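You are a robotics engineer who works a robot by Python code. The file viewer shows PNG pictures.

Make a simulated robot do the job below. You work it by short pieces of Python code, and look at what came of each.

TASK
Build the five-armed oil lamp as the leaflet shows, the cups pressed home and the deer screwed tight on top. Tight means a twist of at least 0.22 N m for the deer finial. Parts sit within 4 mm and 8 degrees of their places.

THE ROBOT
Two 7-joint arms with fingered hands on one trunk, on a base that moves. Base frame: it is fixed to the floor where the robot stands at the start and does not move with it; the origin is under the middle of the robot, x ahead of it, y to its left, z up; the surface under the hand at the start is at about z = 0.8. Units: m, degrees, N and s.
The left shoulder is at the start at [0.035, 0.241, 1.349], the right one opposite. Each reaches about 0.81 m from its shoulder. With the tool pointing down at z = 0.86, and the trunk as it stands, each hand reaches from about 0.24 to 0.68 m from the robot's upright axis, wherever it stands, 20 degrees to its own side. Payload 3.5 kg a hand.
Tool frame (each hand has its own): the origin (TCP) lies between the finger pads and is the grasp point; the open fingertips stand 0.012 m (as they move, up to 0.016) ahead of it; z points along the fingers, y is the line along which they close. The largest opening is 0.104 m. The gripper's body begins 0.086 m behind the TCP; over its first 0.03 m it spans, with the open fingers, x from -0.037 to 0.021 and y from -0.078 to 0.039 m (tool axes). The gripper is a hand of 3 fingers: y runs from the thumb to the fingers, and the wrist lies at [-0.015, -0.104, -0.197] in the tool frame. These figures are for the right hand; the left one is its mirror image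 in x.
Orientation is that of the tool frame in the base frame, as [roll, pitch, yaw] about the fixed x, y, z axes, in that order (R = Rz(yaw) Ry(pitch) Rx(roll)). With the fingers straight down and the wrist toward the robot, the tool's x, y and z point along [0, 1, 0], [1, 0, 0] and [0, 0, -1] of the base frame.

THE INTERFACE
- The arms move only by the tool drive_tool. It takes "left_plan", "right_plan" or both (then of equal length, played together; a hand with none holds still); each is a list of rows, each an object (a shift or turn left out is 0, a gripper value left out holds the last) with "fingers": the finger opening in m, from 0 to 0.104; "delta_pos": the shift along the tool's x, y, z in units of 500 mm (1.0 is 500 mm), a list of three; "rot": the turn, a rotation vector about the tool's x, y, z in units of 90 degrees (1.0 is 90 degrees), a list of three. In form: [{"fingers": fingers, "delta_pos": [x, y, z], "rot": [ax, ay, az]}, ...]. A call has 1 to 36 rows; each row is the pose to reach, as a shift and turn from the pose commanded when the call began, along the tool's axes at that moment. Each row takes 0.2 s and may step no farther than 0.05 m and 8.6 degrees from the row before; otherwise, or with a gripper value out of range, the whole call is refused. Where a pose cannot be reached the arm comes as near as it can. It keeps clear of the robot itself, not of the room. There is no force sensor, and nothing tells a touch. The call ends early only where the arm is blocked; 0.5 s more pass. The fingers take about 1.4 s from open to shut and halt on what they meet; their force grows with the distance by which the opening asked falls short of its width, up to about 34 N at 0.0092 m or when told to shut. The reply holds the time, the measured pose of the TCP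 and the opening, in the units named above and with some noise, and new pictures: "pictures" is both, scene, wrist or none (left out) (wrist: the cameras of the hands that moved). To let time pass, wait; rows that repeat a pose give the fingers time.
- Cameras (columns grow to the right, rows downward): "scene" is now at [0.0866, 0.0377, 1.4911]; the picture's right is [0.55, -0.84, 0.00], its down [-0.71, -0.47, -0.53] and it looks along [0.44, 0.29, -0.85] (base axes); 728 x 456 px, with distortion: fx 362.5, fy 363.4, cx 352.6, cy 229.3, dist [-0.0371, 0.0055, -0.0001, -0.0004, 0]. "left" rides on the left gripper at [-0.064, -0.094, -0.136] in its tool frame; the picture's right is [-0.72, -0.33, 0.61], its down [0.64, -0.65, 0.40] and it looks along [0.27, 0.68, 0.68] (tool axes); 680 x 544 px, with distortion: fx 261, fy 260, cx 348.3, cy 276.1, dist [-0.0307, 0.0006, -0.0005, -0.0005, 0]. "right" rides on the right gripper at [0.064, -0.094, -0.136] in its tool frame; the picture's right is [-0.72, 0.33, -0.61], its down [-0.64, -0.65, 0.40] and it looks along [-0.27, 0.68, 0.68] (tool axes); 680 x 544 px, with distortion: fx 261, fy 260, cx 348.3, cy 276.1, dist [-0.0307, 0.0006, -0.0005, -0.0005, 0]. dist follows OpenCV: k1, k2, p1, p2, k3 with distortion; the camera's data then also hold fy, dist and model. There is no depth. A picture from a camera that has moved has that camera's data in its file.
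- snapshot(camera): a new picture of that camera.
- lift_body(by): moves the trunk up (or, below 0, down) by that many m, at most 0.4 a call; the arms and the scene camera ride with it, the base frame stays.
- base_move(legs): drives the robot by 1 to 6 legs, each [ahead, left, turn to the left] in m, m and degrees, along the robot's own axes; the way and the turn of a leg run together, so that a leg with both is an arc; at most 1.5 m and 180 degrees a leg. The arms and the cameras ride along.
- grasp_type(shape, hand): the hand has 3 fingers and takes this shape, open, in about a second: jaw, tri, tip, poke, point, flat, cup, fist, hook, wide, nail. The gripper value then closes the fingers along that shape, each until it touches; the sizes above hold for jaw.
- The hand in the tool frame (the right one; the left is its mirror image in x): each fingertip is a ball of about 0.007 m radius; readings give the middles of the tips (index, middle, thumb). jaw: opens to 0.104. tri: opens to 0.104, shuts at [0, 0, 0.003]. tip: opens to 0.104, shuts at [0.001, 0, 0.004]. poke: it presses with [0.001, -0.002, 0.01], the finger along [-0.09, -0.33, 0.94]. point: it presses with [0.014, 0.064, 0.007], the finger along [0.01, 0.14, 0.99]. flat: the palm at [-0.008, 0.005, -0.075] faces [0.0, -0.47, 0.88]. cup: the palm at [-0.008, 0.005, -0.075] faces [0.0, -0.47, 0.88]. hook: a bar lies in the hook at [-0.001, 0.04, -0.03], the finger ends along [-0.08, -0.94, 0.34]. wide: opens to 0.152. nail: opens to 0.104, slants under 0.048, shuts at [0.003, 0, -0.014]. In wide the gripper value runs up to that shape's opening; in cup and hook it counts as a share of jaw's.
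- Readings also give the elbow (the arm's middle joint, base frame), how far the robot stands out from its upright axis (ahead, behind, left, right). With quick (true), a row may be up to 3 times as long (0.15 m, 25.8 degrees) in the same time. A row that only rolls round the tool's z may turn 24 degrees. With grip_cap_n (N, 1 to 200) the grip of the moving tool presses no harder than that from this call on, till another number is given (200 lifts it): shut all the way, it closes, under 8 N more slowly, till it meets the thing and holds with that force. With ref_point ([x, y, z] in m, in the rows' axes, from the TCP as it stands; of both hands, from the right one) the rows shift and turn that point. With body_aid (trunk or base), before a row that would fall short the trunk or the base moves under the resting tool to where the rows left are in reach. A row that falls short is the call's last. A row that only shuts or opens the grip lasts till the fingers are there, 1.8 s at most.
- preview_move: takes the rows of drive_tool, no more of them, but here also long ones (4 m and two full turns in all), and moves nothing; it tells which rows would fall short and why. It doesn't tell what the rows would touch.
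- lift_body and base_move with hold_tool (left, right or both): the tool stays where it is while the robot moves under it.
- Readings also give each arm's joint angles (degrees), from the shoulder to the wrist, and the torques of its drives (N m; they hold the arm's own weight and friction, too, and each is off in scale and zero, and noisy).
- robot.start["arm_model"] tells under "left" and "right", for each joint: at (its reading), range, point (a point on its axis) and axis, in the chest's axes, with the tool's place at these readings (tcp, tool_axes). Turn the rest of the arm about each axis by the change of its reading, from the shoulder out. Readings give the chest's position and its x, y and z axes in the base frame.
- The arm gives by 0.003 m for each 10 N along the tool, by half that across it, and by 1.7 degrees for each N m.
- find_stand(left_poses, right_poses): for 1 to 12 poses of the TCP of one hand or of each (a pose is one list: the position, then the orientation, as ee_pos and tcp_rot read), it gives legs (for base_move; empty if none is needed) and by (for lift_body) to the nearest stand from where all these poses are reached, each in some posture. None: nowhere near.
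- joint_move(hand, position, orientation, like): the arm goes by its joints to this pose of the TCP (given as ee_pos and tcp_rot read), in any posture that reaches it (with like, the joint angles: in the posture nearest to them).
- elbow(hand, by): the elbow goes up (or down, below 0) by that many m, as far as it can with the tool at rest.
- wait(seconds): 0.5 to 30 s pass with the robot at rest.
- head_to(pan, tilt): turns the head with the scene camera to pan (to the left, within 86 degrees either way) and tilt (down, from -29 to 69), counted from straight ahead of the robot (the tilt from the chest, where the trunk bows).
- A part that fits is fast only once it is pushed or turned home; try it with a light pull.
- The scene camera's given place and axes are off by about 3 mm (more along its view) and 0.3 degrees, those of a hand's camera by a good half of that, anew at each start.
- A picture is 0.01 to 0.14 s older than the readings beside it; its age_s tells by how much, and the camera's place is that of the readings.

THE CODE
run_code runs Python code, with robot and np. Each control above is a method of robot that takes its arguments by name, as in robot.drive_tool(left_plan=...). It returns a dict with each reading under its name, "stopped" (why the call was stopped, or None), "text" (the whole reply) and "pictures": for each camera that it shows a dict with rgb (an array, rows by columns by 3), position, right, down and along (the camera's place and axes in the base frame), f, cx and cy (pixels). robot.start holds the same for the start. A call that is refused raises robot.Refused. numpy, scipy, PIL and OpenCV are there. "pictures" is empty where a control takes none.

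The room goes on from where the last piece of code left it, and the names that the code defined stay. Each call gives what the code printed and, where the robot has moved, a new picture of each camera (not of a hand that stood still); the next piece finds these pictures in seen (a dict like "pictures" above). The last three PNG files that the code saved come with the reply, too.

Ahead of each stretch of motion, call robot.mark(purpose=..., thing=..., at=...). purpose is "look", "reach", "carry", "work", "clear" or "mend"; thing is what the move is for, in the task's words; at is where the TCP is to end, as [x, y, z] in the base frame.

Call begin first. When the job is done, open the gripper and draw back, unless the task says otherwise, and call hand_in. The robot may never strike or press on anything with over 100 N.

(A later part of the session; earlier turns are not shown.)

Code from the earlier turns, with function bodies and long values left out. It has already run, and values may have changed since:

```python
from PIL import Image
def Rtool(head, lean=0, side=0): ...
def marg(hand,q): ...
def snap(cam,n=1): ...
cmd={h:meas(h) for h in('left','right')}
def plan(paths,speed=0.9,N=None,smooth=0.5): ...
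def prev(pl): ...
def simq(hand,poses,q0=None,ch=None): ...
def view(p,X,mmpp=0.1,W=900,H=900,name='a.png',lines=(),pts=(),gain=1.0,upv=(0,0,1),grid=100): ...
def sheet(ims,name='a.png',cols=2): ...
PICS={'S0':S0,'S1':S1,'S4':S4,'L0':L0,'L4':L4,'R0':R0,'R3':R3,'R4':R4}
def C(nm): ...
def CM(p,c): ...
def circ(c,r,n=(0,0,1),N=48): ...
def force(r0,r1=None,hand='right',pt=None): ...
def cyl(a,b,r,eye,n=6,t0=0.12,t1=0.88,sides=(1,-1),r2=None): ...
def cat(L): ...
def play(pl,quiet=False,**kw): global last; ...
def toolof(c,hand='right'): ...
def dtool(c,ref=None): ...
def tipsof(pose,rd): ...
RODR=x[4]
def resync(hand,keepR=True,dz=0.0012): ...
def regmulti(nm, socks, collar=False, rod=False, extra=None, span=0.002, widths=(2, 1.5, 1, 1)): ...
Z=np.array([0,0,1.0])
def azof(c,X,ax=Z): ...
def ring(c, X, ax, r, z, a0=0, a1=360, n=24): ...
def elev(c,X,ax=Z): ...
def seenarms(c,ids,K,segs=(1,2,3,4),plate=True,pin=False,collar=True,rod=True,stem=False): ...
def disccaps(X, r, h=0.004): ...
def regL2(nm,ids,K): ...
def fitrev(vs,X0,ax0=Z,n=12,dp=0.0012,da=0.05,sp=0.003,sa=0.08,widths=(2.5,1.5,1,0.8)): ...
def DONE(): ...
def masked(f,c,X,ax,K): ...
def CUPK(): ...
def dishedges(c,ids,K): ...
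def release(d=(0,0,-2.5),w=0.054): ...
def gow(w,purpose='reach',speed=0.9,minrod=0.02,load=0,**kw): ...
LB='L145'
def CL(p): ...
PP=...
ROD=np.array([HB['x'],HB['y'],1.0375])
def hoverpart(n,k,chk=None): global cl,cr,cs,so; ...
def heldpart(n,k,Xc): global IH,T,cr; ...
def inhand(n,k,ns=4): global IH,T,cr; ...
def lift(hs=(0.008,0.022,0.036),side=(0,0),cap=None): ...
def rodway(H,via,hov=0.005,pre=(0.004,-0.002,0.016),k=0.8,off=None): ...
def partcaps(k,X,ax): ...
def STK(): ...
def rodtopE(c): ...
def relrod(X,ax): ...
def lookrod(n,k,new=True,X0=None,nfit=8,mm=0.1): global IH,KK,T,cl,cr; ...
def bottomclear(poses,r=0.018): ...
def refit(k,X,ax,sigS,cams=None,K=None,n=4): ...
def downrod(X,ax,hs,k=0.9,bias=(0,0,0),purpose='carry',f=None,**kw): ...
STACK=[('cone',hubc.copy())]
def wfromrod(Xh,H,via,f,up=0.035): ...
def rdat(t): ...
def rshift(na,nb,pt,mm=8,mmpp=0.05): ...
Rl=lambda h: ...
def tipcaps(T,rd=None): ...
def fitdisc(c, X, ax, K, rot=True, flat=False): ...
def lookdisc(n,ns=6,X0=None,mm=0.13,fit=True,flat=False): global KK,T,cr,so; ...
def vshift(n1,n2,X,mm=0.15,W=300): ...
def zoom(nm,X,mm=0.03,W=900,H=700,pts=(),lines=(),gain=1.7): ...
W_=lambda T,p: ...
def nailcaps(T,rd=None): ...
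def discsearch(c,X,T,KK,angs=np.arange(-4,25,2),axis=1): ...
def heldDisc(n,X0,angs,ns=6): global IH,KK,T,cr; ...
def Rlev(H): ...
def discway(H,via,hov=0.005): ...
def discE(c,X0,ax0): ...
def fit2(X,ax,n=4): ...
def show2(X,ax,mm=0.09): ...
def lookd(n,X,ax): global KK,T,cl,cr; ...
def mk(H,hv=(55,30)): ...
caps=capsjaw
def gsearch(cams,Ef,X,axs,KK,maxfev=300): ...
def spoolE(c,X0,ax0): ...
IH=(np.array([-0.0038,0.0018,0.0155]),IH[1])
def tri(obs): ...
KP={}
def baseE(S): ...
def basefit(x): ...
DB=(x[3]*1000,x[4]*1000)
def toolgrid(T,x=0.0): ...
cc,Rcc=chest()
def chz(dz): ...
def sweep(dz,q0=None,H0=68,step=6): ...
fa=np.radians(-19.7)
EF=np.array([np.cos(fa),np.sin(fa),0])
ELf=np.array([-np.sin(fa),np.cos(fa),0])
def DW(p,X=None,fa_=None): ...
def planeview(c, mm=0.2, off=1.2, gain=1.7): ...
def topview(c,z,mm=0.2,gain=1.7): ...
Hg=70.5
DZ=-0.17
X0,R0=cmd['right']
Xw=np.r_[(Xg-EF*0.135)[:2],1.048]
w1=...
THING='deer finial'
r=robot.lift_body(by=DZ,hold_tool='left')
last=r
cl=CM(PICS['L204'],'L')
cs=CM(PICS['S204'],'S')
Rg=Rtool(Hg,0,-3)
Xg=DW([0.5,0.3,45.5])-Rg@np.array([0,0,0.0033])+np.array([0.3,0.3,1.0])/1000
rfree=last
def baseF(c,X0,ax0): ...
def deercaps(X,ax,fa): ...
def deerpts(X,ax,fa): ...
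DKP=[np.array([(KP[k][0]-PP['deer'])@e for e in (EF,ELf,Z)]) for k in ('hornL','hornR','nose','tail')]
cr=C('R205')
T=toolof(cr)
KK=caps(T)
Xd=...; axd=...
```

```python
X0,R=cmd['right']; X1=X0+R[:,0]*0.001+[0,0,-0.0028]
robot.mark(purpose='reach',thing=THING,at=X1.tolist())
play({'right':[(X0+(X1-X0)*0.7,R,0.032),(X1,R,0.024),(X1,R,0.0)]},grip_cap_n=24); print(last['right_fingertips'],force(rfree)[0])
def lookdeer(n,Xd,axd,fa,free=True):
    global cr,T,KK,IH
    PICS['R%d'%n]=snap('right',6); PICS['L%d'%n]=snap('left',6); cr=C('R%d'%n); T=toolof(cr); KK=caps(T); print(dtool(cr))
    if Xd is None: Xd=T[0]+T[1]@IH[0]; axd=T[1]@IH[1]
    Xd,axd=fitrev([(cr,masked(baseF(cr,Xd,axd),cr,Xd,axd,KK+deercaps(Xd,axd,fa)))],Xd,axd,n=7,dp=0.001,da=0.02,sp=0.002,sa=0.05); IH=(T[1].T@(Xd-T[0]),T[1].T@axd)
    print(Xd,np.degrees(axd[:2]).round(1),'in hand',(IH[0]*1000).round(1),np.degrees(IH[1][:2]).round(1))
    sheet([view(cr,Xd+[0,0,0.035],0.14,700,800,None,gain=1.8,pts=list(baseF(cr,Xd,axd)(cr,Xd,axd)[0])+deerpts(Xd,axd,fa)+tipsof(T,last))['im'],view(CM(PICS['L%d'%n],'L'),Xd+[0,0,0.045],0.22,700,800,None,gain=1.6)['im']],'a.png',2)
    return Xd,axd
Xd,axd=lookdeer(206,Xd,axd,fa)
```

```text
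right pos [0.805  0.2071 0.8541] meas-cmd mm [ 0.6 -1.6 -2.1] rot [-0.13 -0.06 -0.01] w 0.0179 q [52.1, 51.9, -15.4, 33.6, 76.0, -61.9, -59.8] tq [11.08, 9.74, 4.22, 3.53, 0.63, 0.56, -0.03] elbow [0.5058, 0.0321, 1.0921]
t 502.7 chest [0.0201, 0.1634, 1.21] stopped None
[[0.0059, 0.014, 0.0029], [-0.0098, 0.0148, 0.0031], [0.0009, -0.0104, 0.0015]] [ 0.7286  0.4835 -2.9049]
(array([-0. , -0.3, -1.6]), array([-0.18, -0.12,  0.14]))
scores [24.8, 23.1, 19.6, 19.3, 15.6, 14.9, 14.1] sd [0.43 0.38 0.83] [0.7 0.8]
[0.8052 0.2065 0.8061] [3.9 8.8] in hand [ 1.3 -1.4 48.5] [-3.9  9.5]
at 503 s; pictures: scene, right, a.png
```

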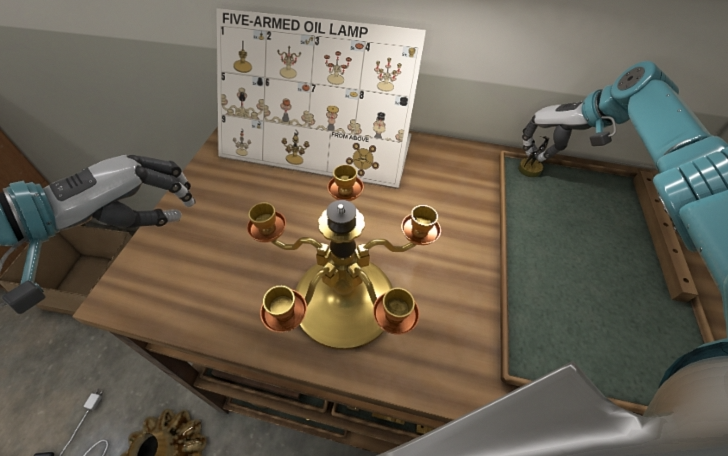

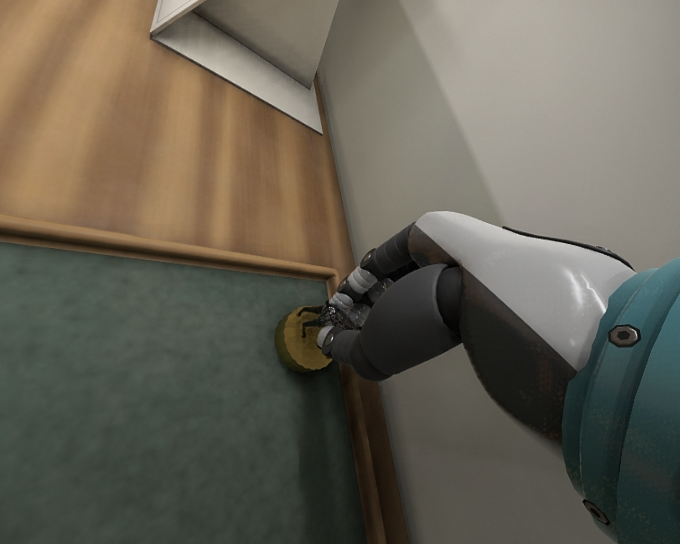

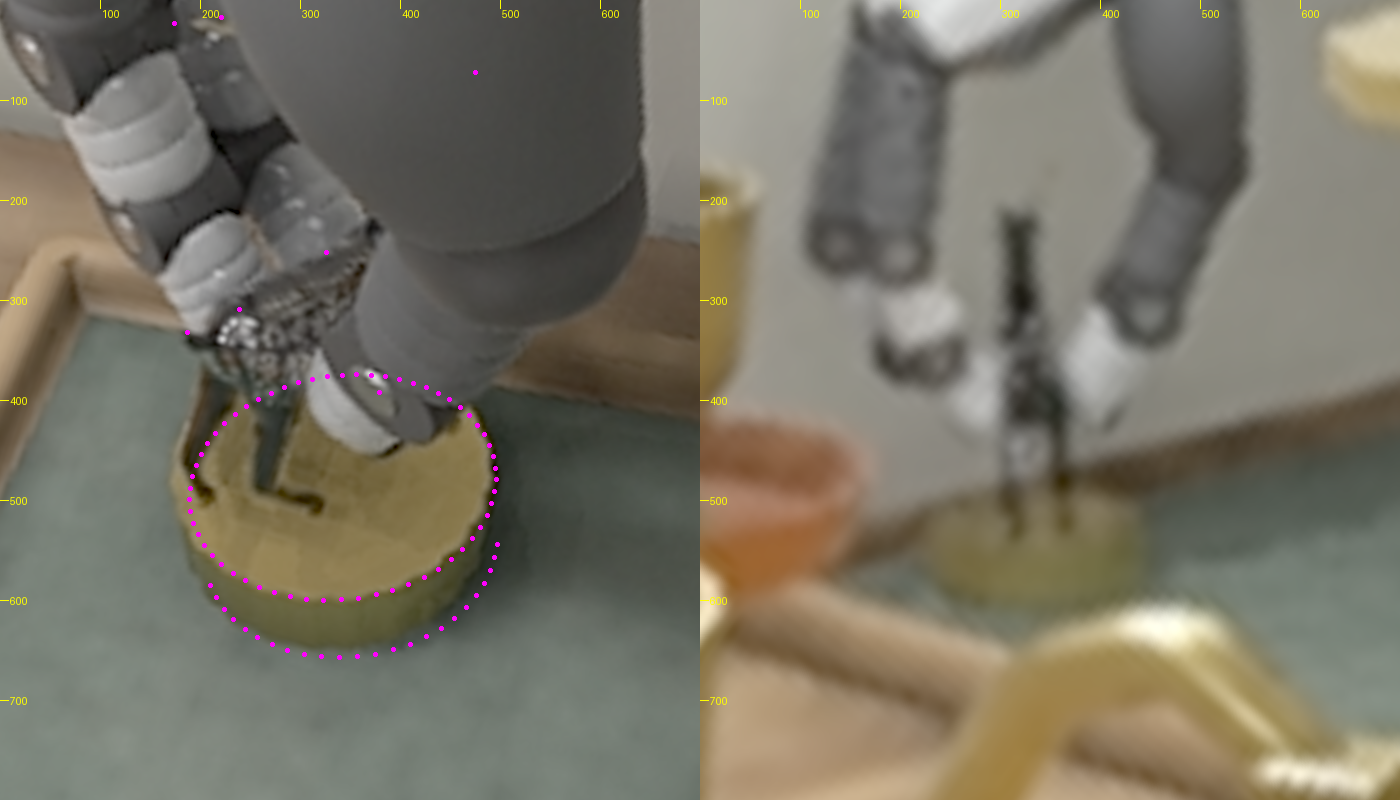

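```python
lift(hs=(0.005,0.014,0.026),side=(-0.012,0.002)); print(last['right_fingertips'],force(rfree)[0])
def deersearch(n,X0,ax0,fa,new=True,cams=None):
    global cr,T,KK,IH
    if new: PICS['R%d'%n]=snap('right',6); PICS['L%d'%n]=snap('left',6)
    cr=C('R%d'%n); T=toolof(cr); KK=caps(T)
    if X0 is None: X0=T[0]+T[1]@IH[0]; ax0=T[1]@IH[1]
    B=[]
    for d in ((0,0),(2,0),(-2,0),(0,2),(0,-2)):
        Xs=X0+np.r_[d,0]/1000; B+=gsearch([cr],baseF,Xs,[ax0],KK+deercaps(Xs,ax0,fa),maxfev=250)
    B.sort(key=lambda b:-b[0])
    for b in B[:3]: print(round(b[0],1),(T[1].T@(b[1]-T[0])*1000).round(1),np.degrees((T[1].T@b[2])[:2]).round(1))
    Xd,axd=B[0][1:]
    Xd,axd=fitrev([(cr,masked(baseF(cr,Xd,axd),cr,Xd,axd,KK+deercaps(Xd,axd,fa)))],Xd,axd,n=4,dp=0.0004,da=0.01,sp=0.002,sa=0.05); IH=(T[1].T@(Xd-T[0]),T[1].T@axd)
    print(Xd,np.degrees(axd[:2]).round(1),'in hand',(IH[0]*1000).round(1),np.degrees(IH[1][:2]).round(1))
    cl=CM(PICS['L%d'%n],'L')
    sheet([view(cr,Xd+[0,0,0.035],0.14,700,800,None,gain=1.8,pts=list(baseF(cr,Xd,axd)(cr,Xd,axd)[0])+deerpts(Xd,axd,fa)+tipsof(T,last))['im'],view(cl,Xd+[0,0,0.045],0.22,700,800,None,gain=1.6,pts=list(baseF(cl,Xd,axd)(cl,Xd,axd)[0])[::2]+deerpts(Xd,axd,fa))['im']],'a.png',2)
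    return Xd,axd
IH=(np.array([0.003,0.0005,0.0445]),np.array([-0.052,0.035,-0.998]))
Xd,axd=deersearch(207,None,None,fa)
```

```text
right pos [0.7931 0.2099 0.8817] meas-cmd mm [ 0.7 -0.8 -0.5] rot [-0.16 -0.16  0.09] w 0.0162 q [45.1, 56.2, -13.9, 47.9, 76.6, -63.7, -49.7] tq [10.7, 10.9, 5.63, 2.86, 0.66, 0.63, -0.12] elbow [0.5044, 0.0015, 1.0857]
t 503.8 chest [0.0201, 0.1636, 1.21] stopped None
[[0.0073, 0.0128, 0.0034], [-0.0111, 0.0149, 0.003], [0.0009, -0.0104, 0.0015]] [ 0.7993  1.7256 -4.9696]
27.8 [ 4.3 -0.7 42.4] [-4.1  2.6]
27.8 [ 4.3 -0.5 42.7] [-4.6  2.4]
27.7 [ 3.9 -0.1 43.7] [-4.3  2.3]
scores [26.1, 26.1, 26.0, 25.9] sd [0.36 0.25 0.63] [0.7 0.6]
[0.7908 0.2108 0.8391] [2.1 1.9] in hand [ 4.3 -0.7 42.5] [-4.5  2.4]
at 504 s; pictures: scene, right, a.png
```

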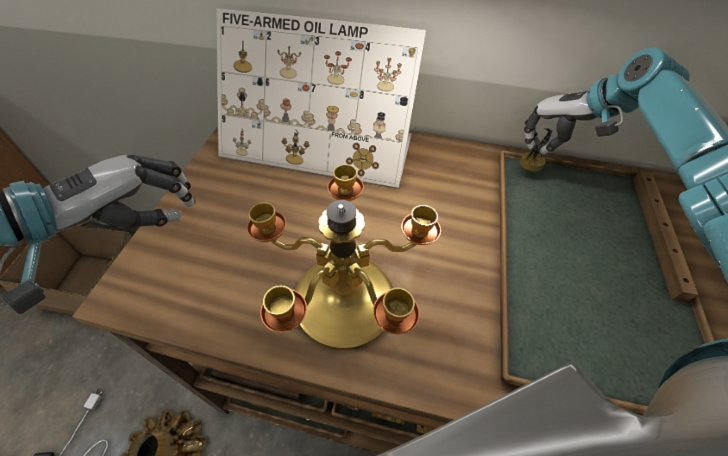

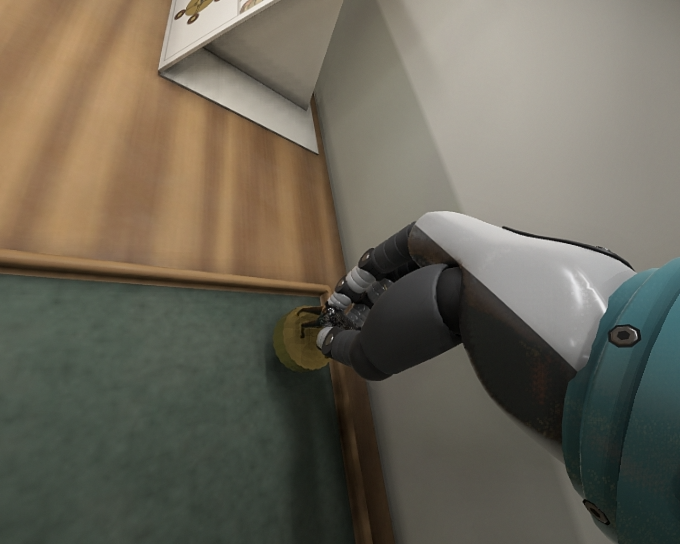

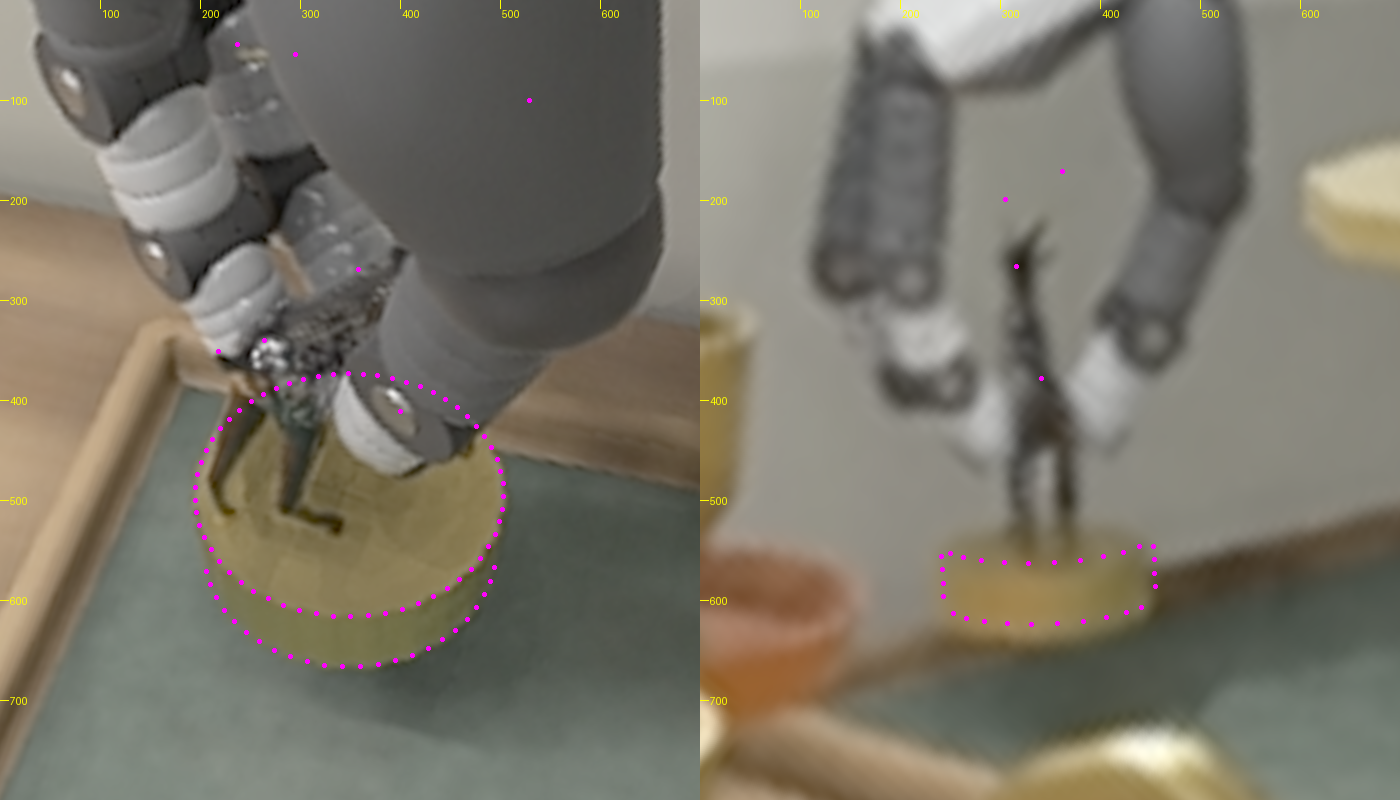

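```python
DB=(24.0,13.8)
IH=(np.array([0.0035,0.0005,0.0455]),IH[1]); Xd,axd=deersearch(207,None,None,fa,new=False)
Ra=Rlev(112); Xa=np.array([0.575,0.30,0.885])
w1=[(cmd['right'][0]+[-0.03,0.01,0.008],Rlev(73)),(Xa,Ra)]
pl=plan({'right':w1},speed=0.8); prev(pl); qq=simq('right',pl['right']); print([round(marg('right',q[0])) for q in qq],qq[-1][0].round(0))
UP=0.27; ch=(cc+[0,0,0.10],Rcc)
def deerpose(H,h,d=(0,0,0)):
    R=Rlev(H); return ROD+[0,0,h]+np.array(d)-R@IH[0],R
for H0 in (215,222,228):
    Xe,Re=deerpose(H0,0.006)
    path=[(Xa+[0,0,UP]+(Xe-Xa-[0,0,UP])*s,Rlev(112+(H0-112)*s),0) for s in np.linspace(0,1,14)]+[(*deerpose(H,0),0) for H in np.arange(H0,10,-8)]
    o=simq('right',path,qq[-1][0],ch); print(H0,[round(marg('right',q[0])) for q in o],max(q[1] for q in o)); print(o[13][0].round(0),o[-1][0].round(0))
```

```text
28.0 [ 3.2  1.4 46.8] [-5.2  2.7]
27.7 [ 3.6  0.8 44.9] [-4.7  2.2]
27.7 [ 3.6  0.7 44.8] [-4.7  2.2]
scores [25.6, 25.4, 25.3, 25.3] sd [0.36 0.24 0.62] [0.7 0.6]
[0.793  0.2121 0.8349] [2.2 2.3] in hand [ 2.9  1.3 46.8] [-4.4  2.8]
9 rows; every row is in reach
right fingertips at the last pose, as now bent (base frame): [[0.564, 0.309, 0.881], [0.58, 0.318, 0.882], [0.578, 0.29, 0.882]]
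[51, 54, 54, 53, 52, 51, 49, 48, 47] [ 23.  58. -13.  94.  87. -68. -53.]
215 [45, 41, 38, 34, 31, 27, 24, 21, 18, 15, 12, 10, 8, 6, 7, 10, 13, 17, 21, 25, 30, 34, 38, 42, 40, 37, 33, 30, 28, 26, 25, 24, 24, 24, 25, 27, 23, 20, 16, 13] 0
[  52.   16.  -54.   62.   82. -109. -121.] [  7. -10. -30. 105. -46. -99.  55.]
222 [45, 41, 37, 33, 29, 25, 22, 18, 15, 12, 10, 7, 5, 3, 4, 7, 10, 14, 17, 21, 26, 30, 35, 39, 42, 40, 36, 33, 30, 28, 26, 24, 24, 24, 24, 25, 26, 22, 19, 15, 12] 0
[  54.   14.  -56.   60.   81. -112. -127.] [  7. -11. -30. 105. -46. -99.  55.]
228 [45, 41, 36, 32, 28, 24, 20, 17, 13, 10, 8, 5, 3, 2, 2, 5, 7, 11, 14, 18, 22, 27, 31, 35, 39, 43, 39, 35, 32, 29, 27, 25, 24, 24, 24, 24, 26, 25, 21, 18, 14, 11] 0
[  55.   12.  -58.   58.   80. -113. -133.] [  7. -12. -29. 104. -48. -99.  57.]
at 504 s; pictures: scene, a.png
```

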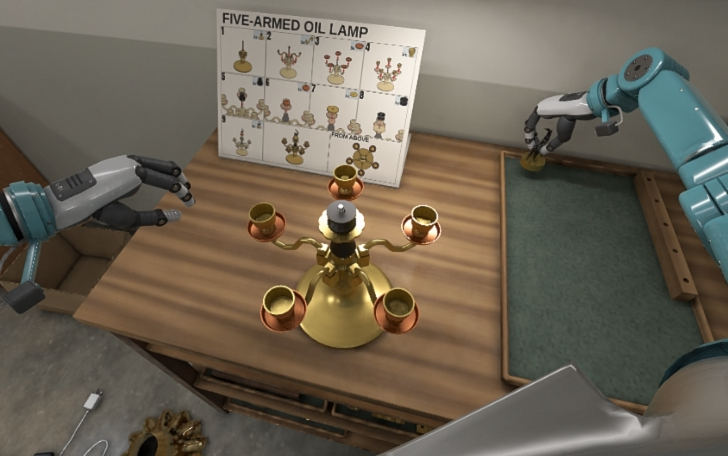

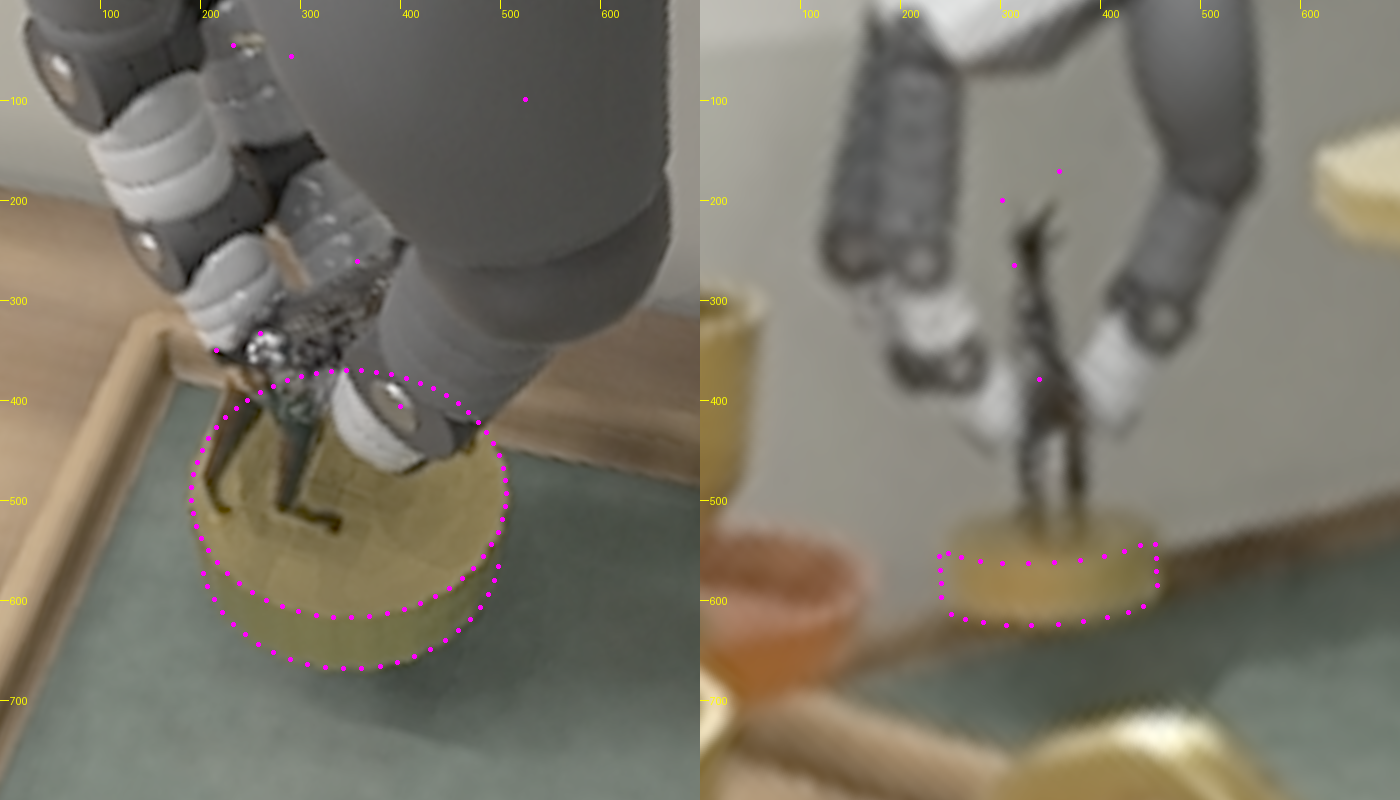

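```python
IH=(np.array([0.0031,0.0009,0.0466]),IH[1])
Ra=Rlev(118); Xa=np.array([0.53,0.275,0.885])
w1=[(cmd['right'][0]+[-0.03,0.008,0.008],Rlev(74)),(Xa,Ra)]
gow(w1,'carry',speed=0.8)
robot.mark(purpose='carry',thing=THING,at=(Xa+[0,0,0.272]).tolist())
r=robot.lift_body(by=0.272,hold_tool='left'); last=r; print(r['stopped'],r['chest position'],r['right_ee_pos'],r['left_ee_pos'],r['left_joint angles'],r['right_fingertips'],r['right_joint angles'])
resync('right')
Xd,axd=deersearch(208,None,None,fa+np.radians(118-70.5))
```

```text
10 rows; every row is in reach
right fingertips at the last pose, as now bent (base frame): [[0.518, 0.283, 0.881], [0.533, 0.293, 0.882], [0.534, 0.265, 0.882]]
rod 0.173
right pos [0.5303 0.2753 0.8827] meas-cmd mm [ 0.3  0.3 -2.3] rot [-0.09 -0.35 -0.01] w 0.0163 q [12.2, 62.4, -8.2, 104.1, 90.5, -64.9, -53.8] tq [6.67, 10.15, 7.27, 1.96, 0.6, 0.78, -0.04] elbow [0.4688, -0.0785, 1.0672]
t 506.1 chest [0.0202, 0.1634, 1.2103] stopped None
None [-0.0037, 0.1303, 1.4816] [0.5302, 0.2748, 1.1543] [0.2374, 0.587, 0.9952] [41.1, 7.6, -36.2, 20.3, 122.0, -58.3, -118.1] [[0.0064, 0.0129, 0.0032], [-0.011, 0.0137, 0.0036], [0.0015, -0.0096, 0.002]] [18.0, 55.9, -14.2, 94.6, 87.1, -70.4, -55.9]
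right meas [0.5311 0.2762 1.1544] R-cmd [-0.13 -0.24 -0.08]
37.6 [ 2.1  1.1 45.5] [-2.8  3. ]
37.6 [ 2.3  0.8 45. ] [-2.9  3.1]
37.5 [ 2.2  1.  45.1] [-2.4  2.6]
scores [38.6, 38.6, 38.5, 38.4] sd [0.14 0.39 0.7 ] [0.6 0.5]
[0.5307 0.2799 1.1088] [-0.  -1.3] in hand [ 2.3  1.4 45.7] [-4.   1.5]
at 511 s; pictures: scene, right, a.png
```

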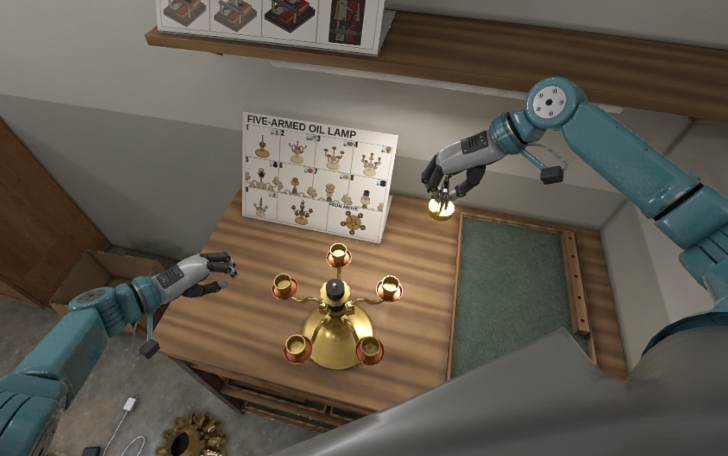

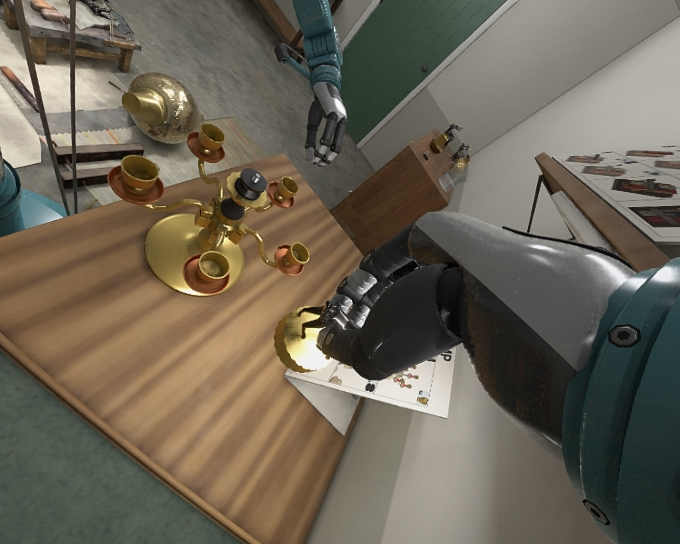

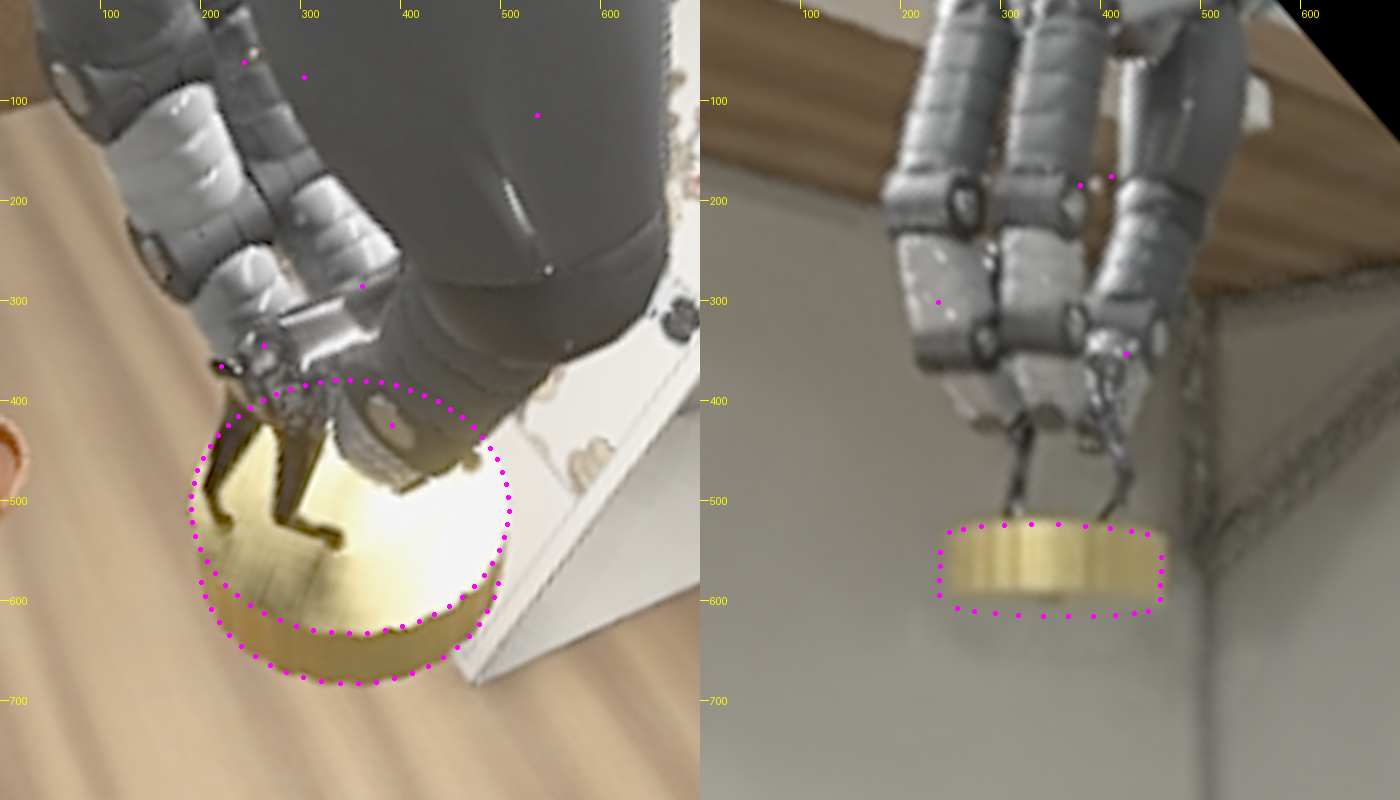

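```python
IH=(np.array([0.0025,0.0012,0.046]),np.array([-0.062,0.04,-0.9973]))
H0=206; Xe,Re=deerpose(H0,0.0075); Xe=Xe-np.array([0,0,-0.001])
w=[(np.array([0.44,0.325,1.135]),Rlev(155)),(Xe+[0.008,-0.004,0.016],Rlev(H0-6)),(Xe,Re)]
gow(w,'carry',speed=0.85,minrod=-1); print(last['right_fingertips'])
PICS['R209']=snap('right',6); PICS['L209']=snap('left',8); PICS['S209']=snap('scene',8)
sheet([view(CM(PICS[n],n[0]),ROD+[0,0,0.005],0.2,640,700,None,gain=1.4,lines=[circ(ROD,RODR,Z)])['im'] for n in ('R209','L209','S209')],'a.png',3)
```

```text
15 rows; every row is in reach
right fingertips at the last pose, as now bent (base frame): [[0.316, 0.374, 1.089], [0.308, 0.389, 1.09], [0.335, 0.389, 1.091]]
rod 0.043
right pos [0.326  0.3838 1.0921] meas-cmd mm [-0.7 -2.8  0.1] rot [-0.    0.11 -0.32] w 0.0157 q [51.0, 18.2, -55.0, 63.9, 85.6, -103.5, -113.8] tq [12.98, 0.11, 5.43, 2.46, 0.67, 0.0, -0.11] elbow [0.3977, 0.159, 1.3088]
t 514.2 chest [-0.0037, 0.1302, 1.4814] stopped None
[[0.0064, 0.0129, 0.0032], [-0.011, 0.0137, 0.0036], [0.0015, -0.0096, 0.002]]
at 514 s; pictures: scene, right, a.png
```

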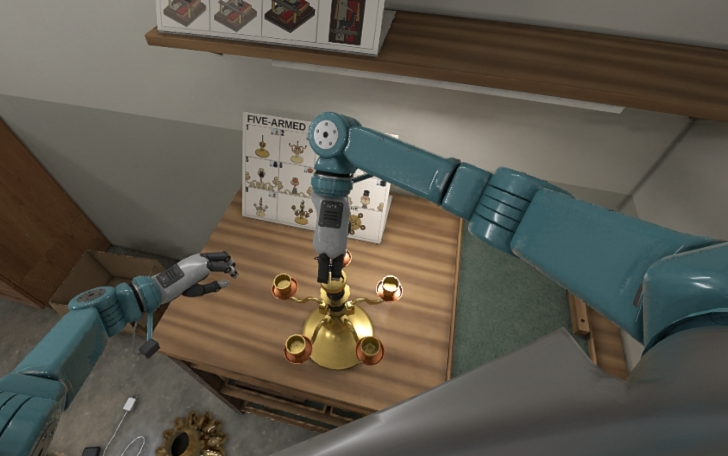

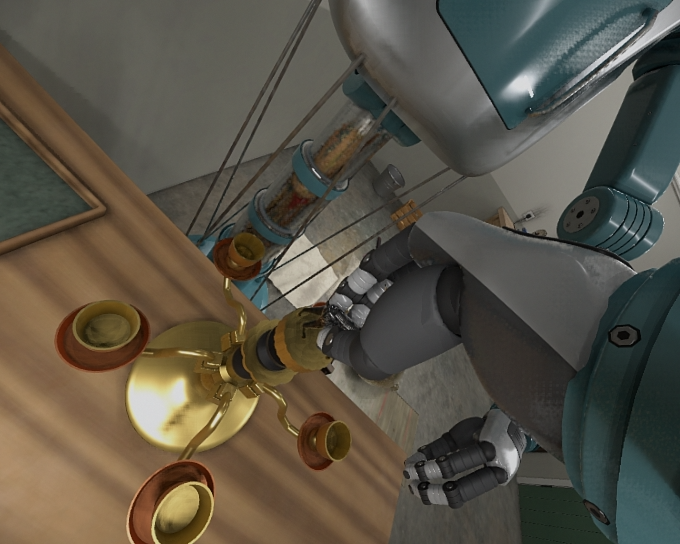

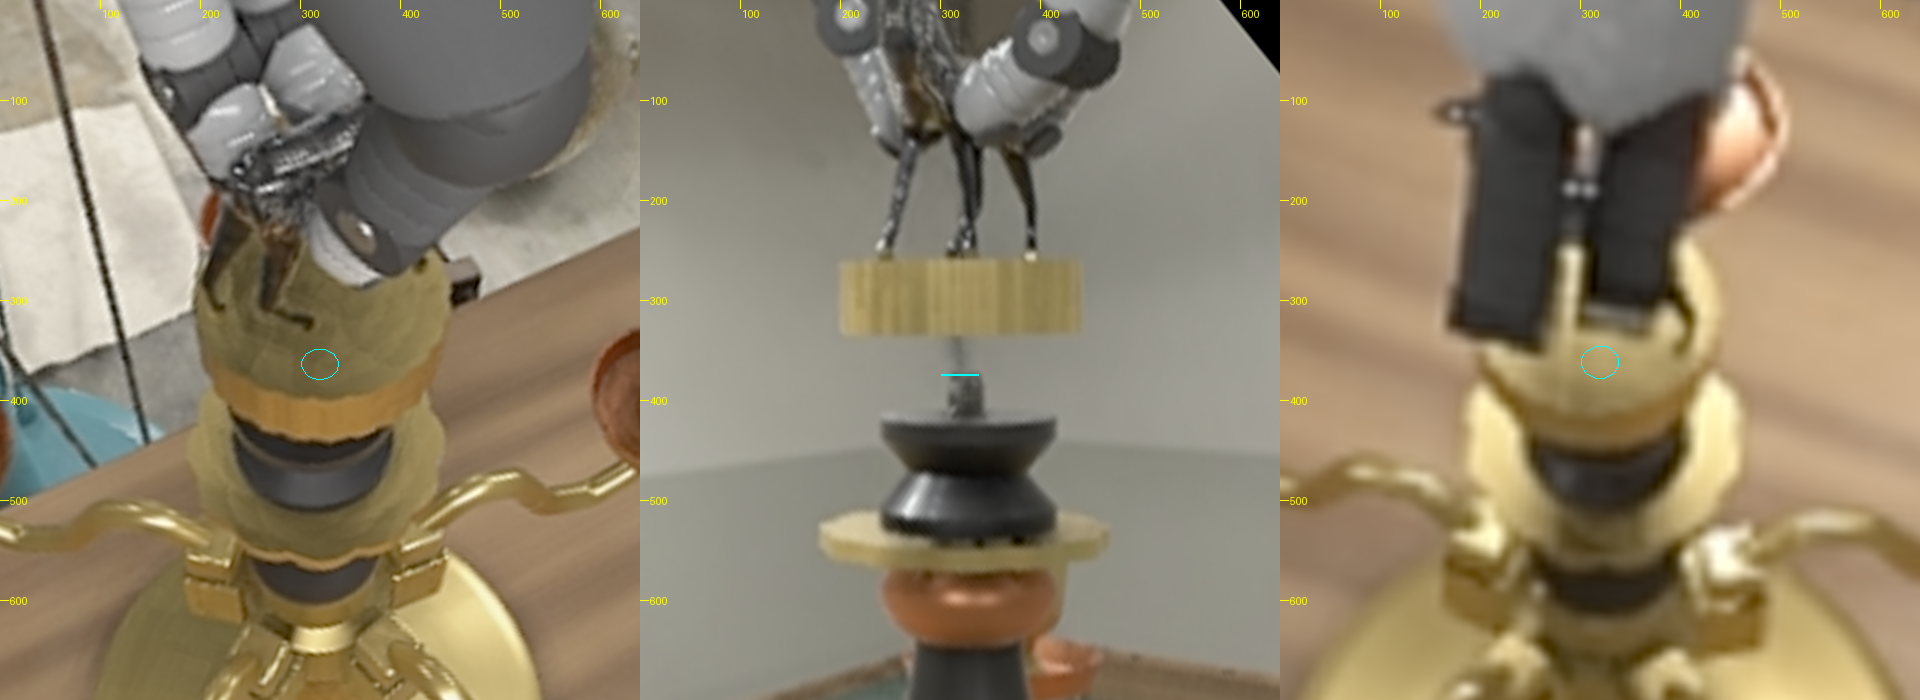

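```python
DB=(24.0,14.0)
def dcaps(X,ax): return disccaps(X+ax*0.004,0.025,0.004)+disccaps(X+ax*0.010,0.025,0.004)
def regall(n,Xd,axd,newL=False,useS=True):
    global cr,cl,cs,T,KK,LB
    cr=CM(PICS['R%d'%n],'R'); T=toolof(cr); K1=caps(T)+dcaps(Xd,axd)+CUPK()+STK(); K2=K1+DONE()
    e1=seenarms(cr,range(5),K2,collar=False); e2=dishedges(cr,range(5),K1)
    cr=regmulti('R%d'%n,(),extra=lambda c:list(e1(c))+list(e2(c)),span=0.003); T=toolof(cr); KK=caps(T)
    if newL:
        c_=CM(PICS['L%d'%n],'L'); e1=seenarms(c_,(0,1,3,4),K2,pin=True); e2=dishedges(c_,range(5),K1)
        rE=lambda c:cyl(ROD-[0,0,0.008],ROD-[0,0,0.001],0.0034,c['position'],8,0,1)
        cl=regmulti('L%d'%n,(),extra=lambda c:list(e1(c))+list(e2(c))+[rE(c)],span=0.003); LB='L%d'%n
    else: cl=regL2('L%d'%n,(0,1,3,4),K2)
    if useS:
        c_=CM(PICS['S%d'%n],'S'); e1=seenarms(c_,range(5),K2,collar=False); e2=dishedges(c_,range(5),K1)
        cs=regmulti('S%d'%n,(),extra=lambda c:list(e1(c))+list(e2(c)),span=0.004)
    print('seen-cmd',dtool(cr))
Xd=ROD+[0,0,0.008]; axd=Z.copy(); regall(209,Xd,axd,newL=True)
def showd(Xd,axd,mm=0.11):
    rl=lambda c:[(circ(ROD,RODR,Z),(0,255,0)),(circ(np.r_[ROD[:2],1.0284],0.0179,Z),(0,255,0)),(circ(np.r_[ROD[:2],1.0064],0.029,Z),(0,255,0))]
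    sheet([view(c,ROD+[0,0,0.0],mm,660,640,None,gain=1.4,lines=rl(c),pts=list(baseF(c,Xd,axd)(c,Xd,axd)[0]))['im'] for c in (cr,cl,cs)]+[view(c,ROD+[0,0,0.0],mm,660,640,None,gain=1.4)['im'] for c in (cr,cl,cs)],'a.png',3)
def fitd(Xd,axd,fa_,cams=None,n=6):
    cams=cams or (cr,cl,cs)
    Xd,axd=fitrev([(c,masked(baseF(c,Xd,axd),c,Xd,axd,KK+deercaps(Xd,axd,fa_))) for c in cams],Xd,axd,n=n,dp=0.0007,da=0.01); relrod(Xd,axd); return Xd,axd
Xd,axd=fitd(ROD+np.array([0.5,0.8,8.3])/1000,Z,np.radians(H0-90)); showd(Xd,axd)
print((T[1].T@(Xd-T[0])*1000).round(1),np.degrees((T[1].T@axd)[:2]).round(1))
```

```text
edge rms px 0.29 used ['170/253'] max prior dev 0.7
R209 [0.3 1.  0.1] [-0.05  0.    0.07]
edge rms px 0.34 used ['221/262'] max prior dev 0.8
L209 [-0.6  0.8  0.4] [ 0.1  -0.08  0.03]
edge rms px 0.38 used ['222/265'] max prior dev 3.3
S209 [-0.4 -1.4 -4.9] [-0.   -0.02 -0.04]
seen-cmd (array([-0.5,  1.1, -0.3]), array([-0.04,  0.18, -0.32]))
scores [31.2, 31.1, 31.1, 31.1, 31.1, 31.1] sd [0.14 0.1  0.11] [0.3 0.3]
bottom - rod top mm [-0.61  1.49  8.76] tilt [0.  0.1]
[ 2.1  1.  45.5] [-3.7  2.4]
at 514 s; pictures: a.png
```

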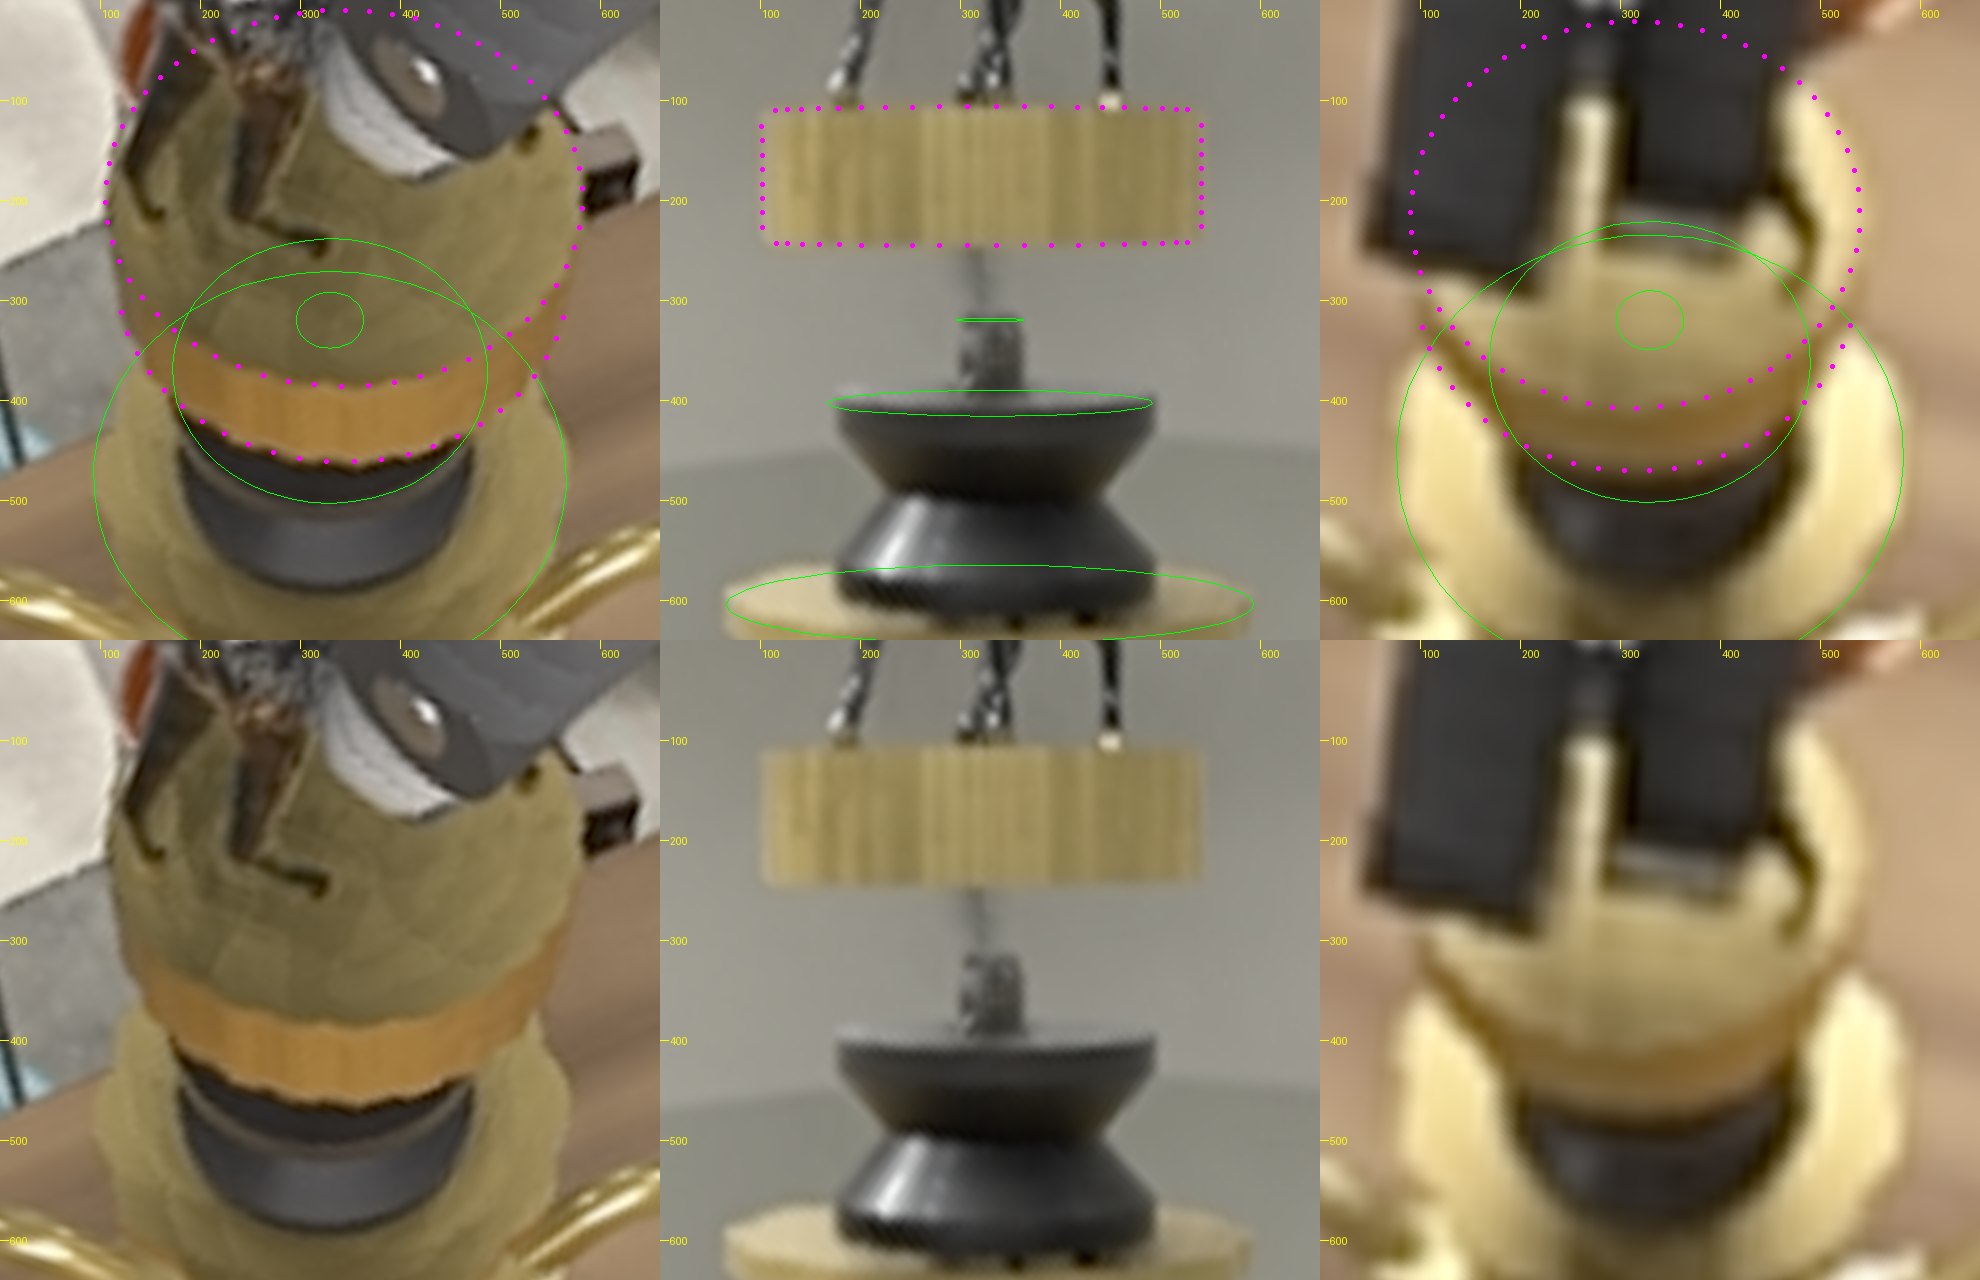

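```python
IH=(T[1].T@(Xd-T[0]),T[1].T@axd); rfree=last
downrod(ROD+(Xd-ROD)*[0.9,0.9,1],axd,[6.5,3.5,1.5,0,-1.2])
def lookD(n,H,Xg=None,useS=True):
    global Xd,axd,IH
    PICS['R%d'%n]=snap('right',6); PICS['L%d'%n]=snap('left',8); PICS['S%d'%n]=snap('scene',6)
    T_=toolof(CM(PICS['R%d'%n],'R')); X_=T_[0]+T_[1]@IH[0] if Xg is None else Xg
    regall(n,X_,Z,useS=useS)
    if Xg is None: X_=T[0]+T[1]@IH[0]; a_=T[1]@IH[1]; print('by hand',end=' '); relrod(X_,a_)
    else: a_=Z
    Xd,axd=fitd(X_,a_,np.radians(H-90),cams=(cr,cl,cs) if useS else (cr,cl)); showd(Xd,axd)
    print('in hand',(T[1].T@(Xd-T[0])*1000).round(1),np.degrees((T[1].T@axd)[:2]).round(1))
lookD(210,H0)
```

```text
right pos [0.3258 0.3833 1.0822] meas-cmd mm [-1.4 -1.9  0.2] rot [ 0.05  0.11 -0.33] w 0.0157 q [50.5, 17.9, -55.3, 62.7, 84.9, -102.7, -115.0] tq [13.14, 0.17, 5.22, 2.65, 0.71, -0.03, -0.09] elbow [0.3948, 0.1581, 1.3055]
t 515.4 chest [-0.0037, 0.1302, 1.4814] stopped None
force [ 0.1526  0.1643 -0.1343] [[0.0064, 0.0129, 0.0032], [-0.011, 0.0137, 0.0036], [0.0015, -0.0096, 0.002]]
edge rms px 0.30 used ['171/249'] max prior dev 0.6
R210 [ 0.2 -0.1  0.5] [-0.08  0.05  0.01]
edge rms px 0.31 used ['128/151'] max prior dev 0.8
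L210 [ 0.4 -0.4  0.4] [-0.02 -0.05  0.08]
edge rms px 0.37 used ['218/265'] max prior dev 3.5
S210 [-0.4 -1.2 -5.2] [ 0.01 -0.01 -0.05]
seen-cmd (array([-1.4,  1.1,  0.1]), array([-0.01,  0.12, -0.34]))
by hand bottom - rod top mm [-0.94  0.12 -0.81] tilt [-0.1 -0. ]
scores [31.3, 31.3, 31.3, 31.3, 31.2, 31.2] sd [0.14 0.1  0.11] [0.3 0.3]
bottom - rod top mm [-0.66  0.12 -0.87] tilt [-0.9  0.2]
in hand [ 2.2  0.8 45.5] [-4.3  3. ]
at 515 s; pictures: scene, right, a.png
```

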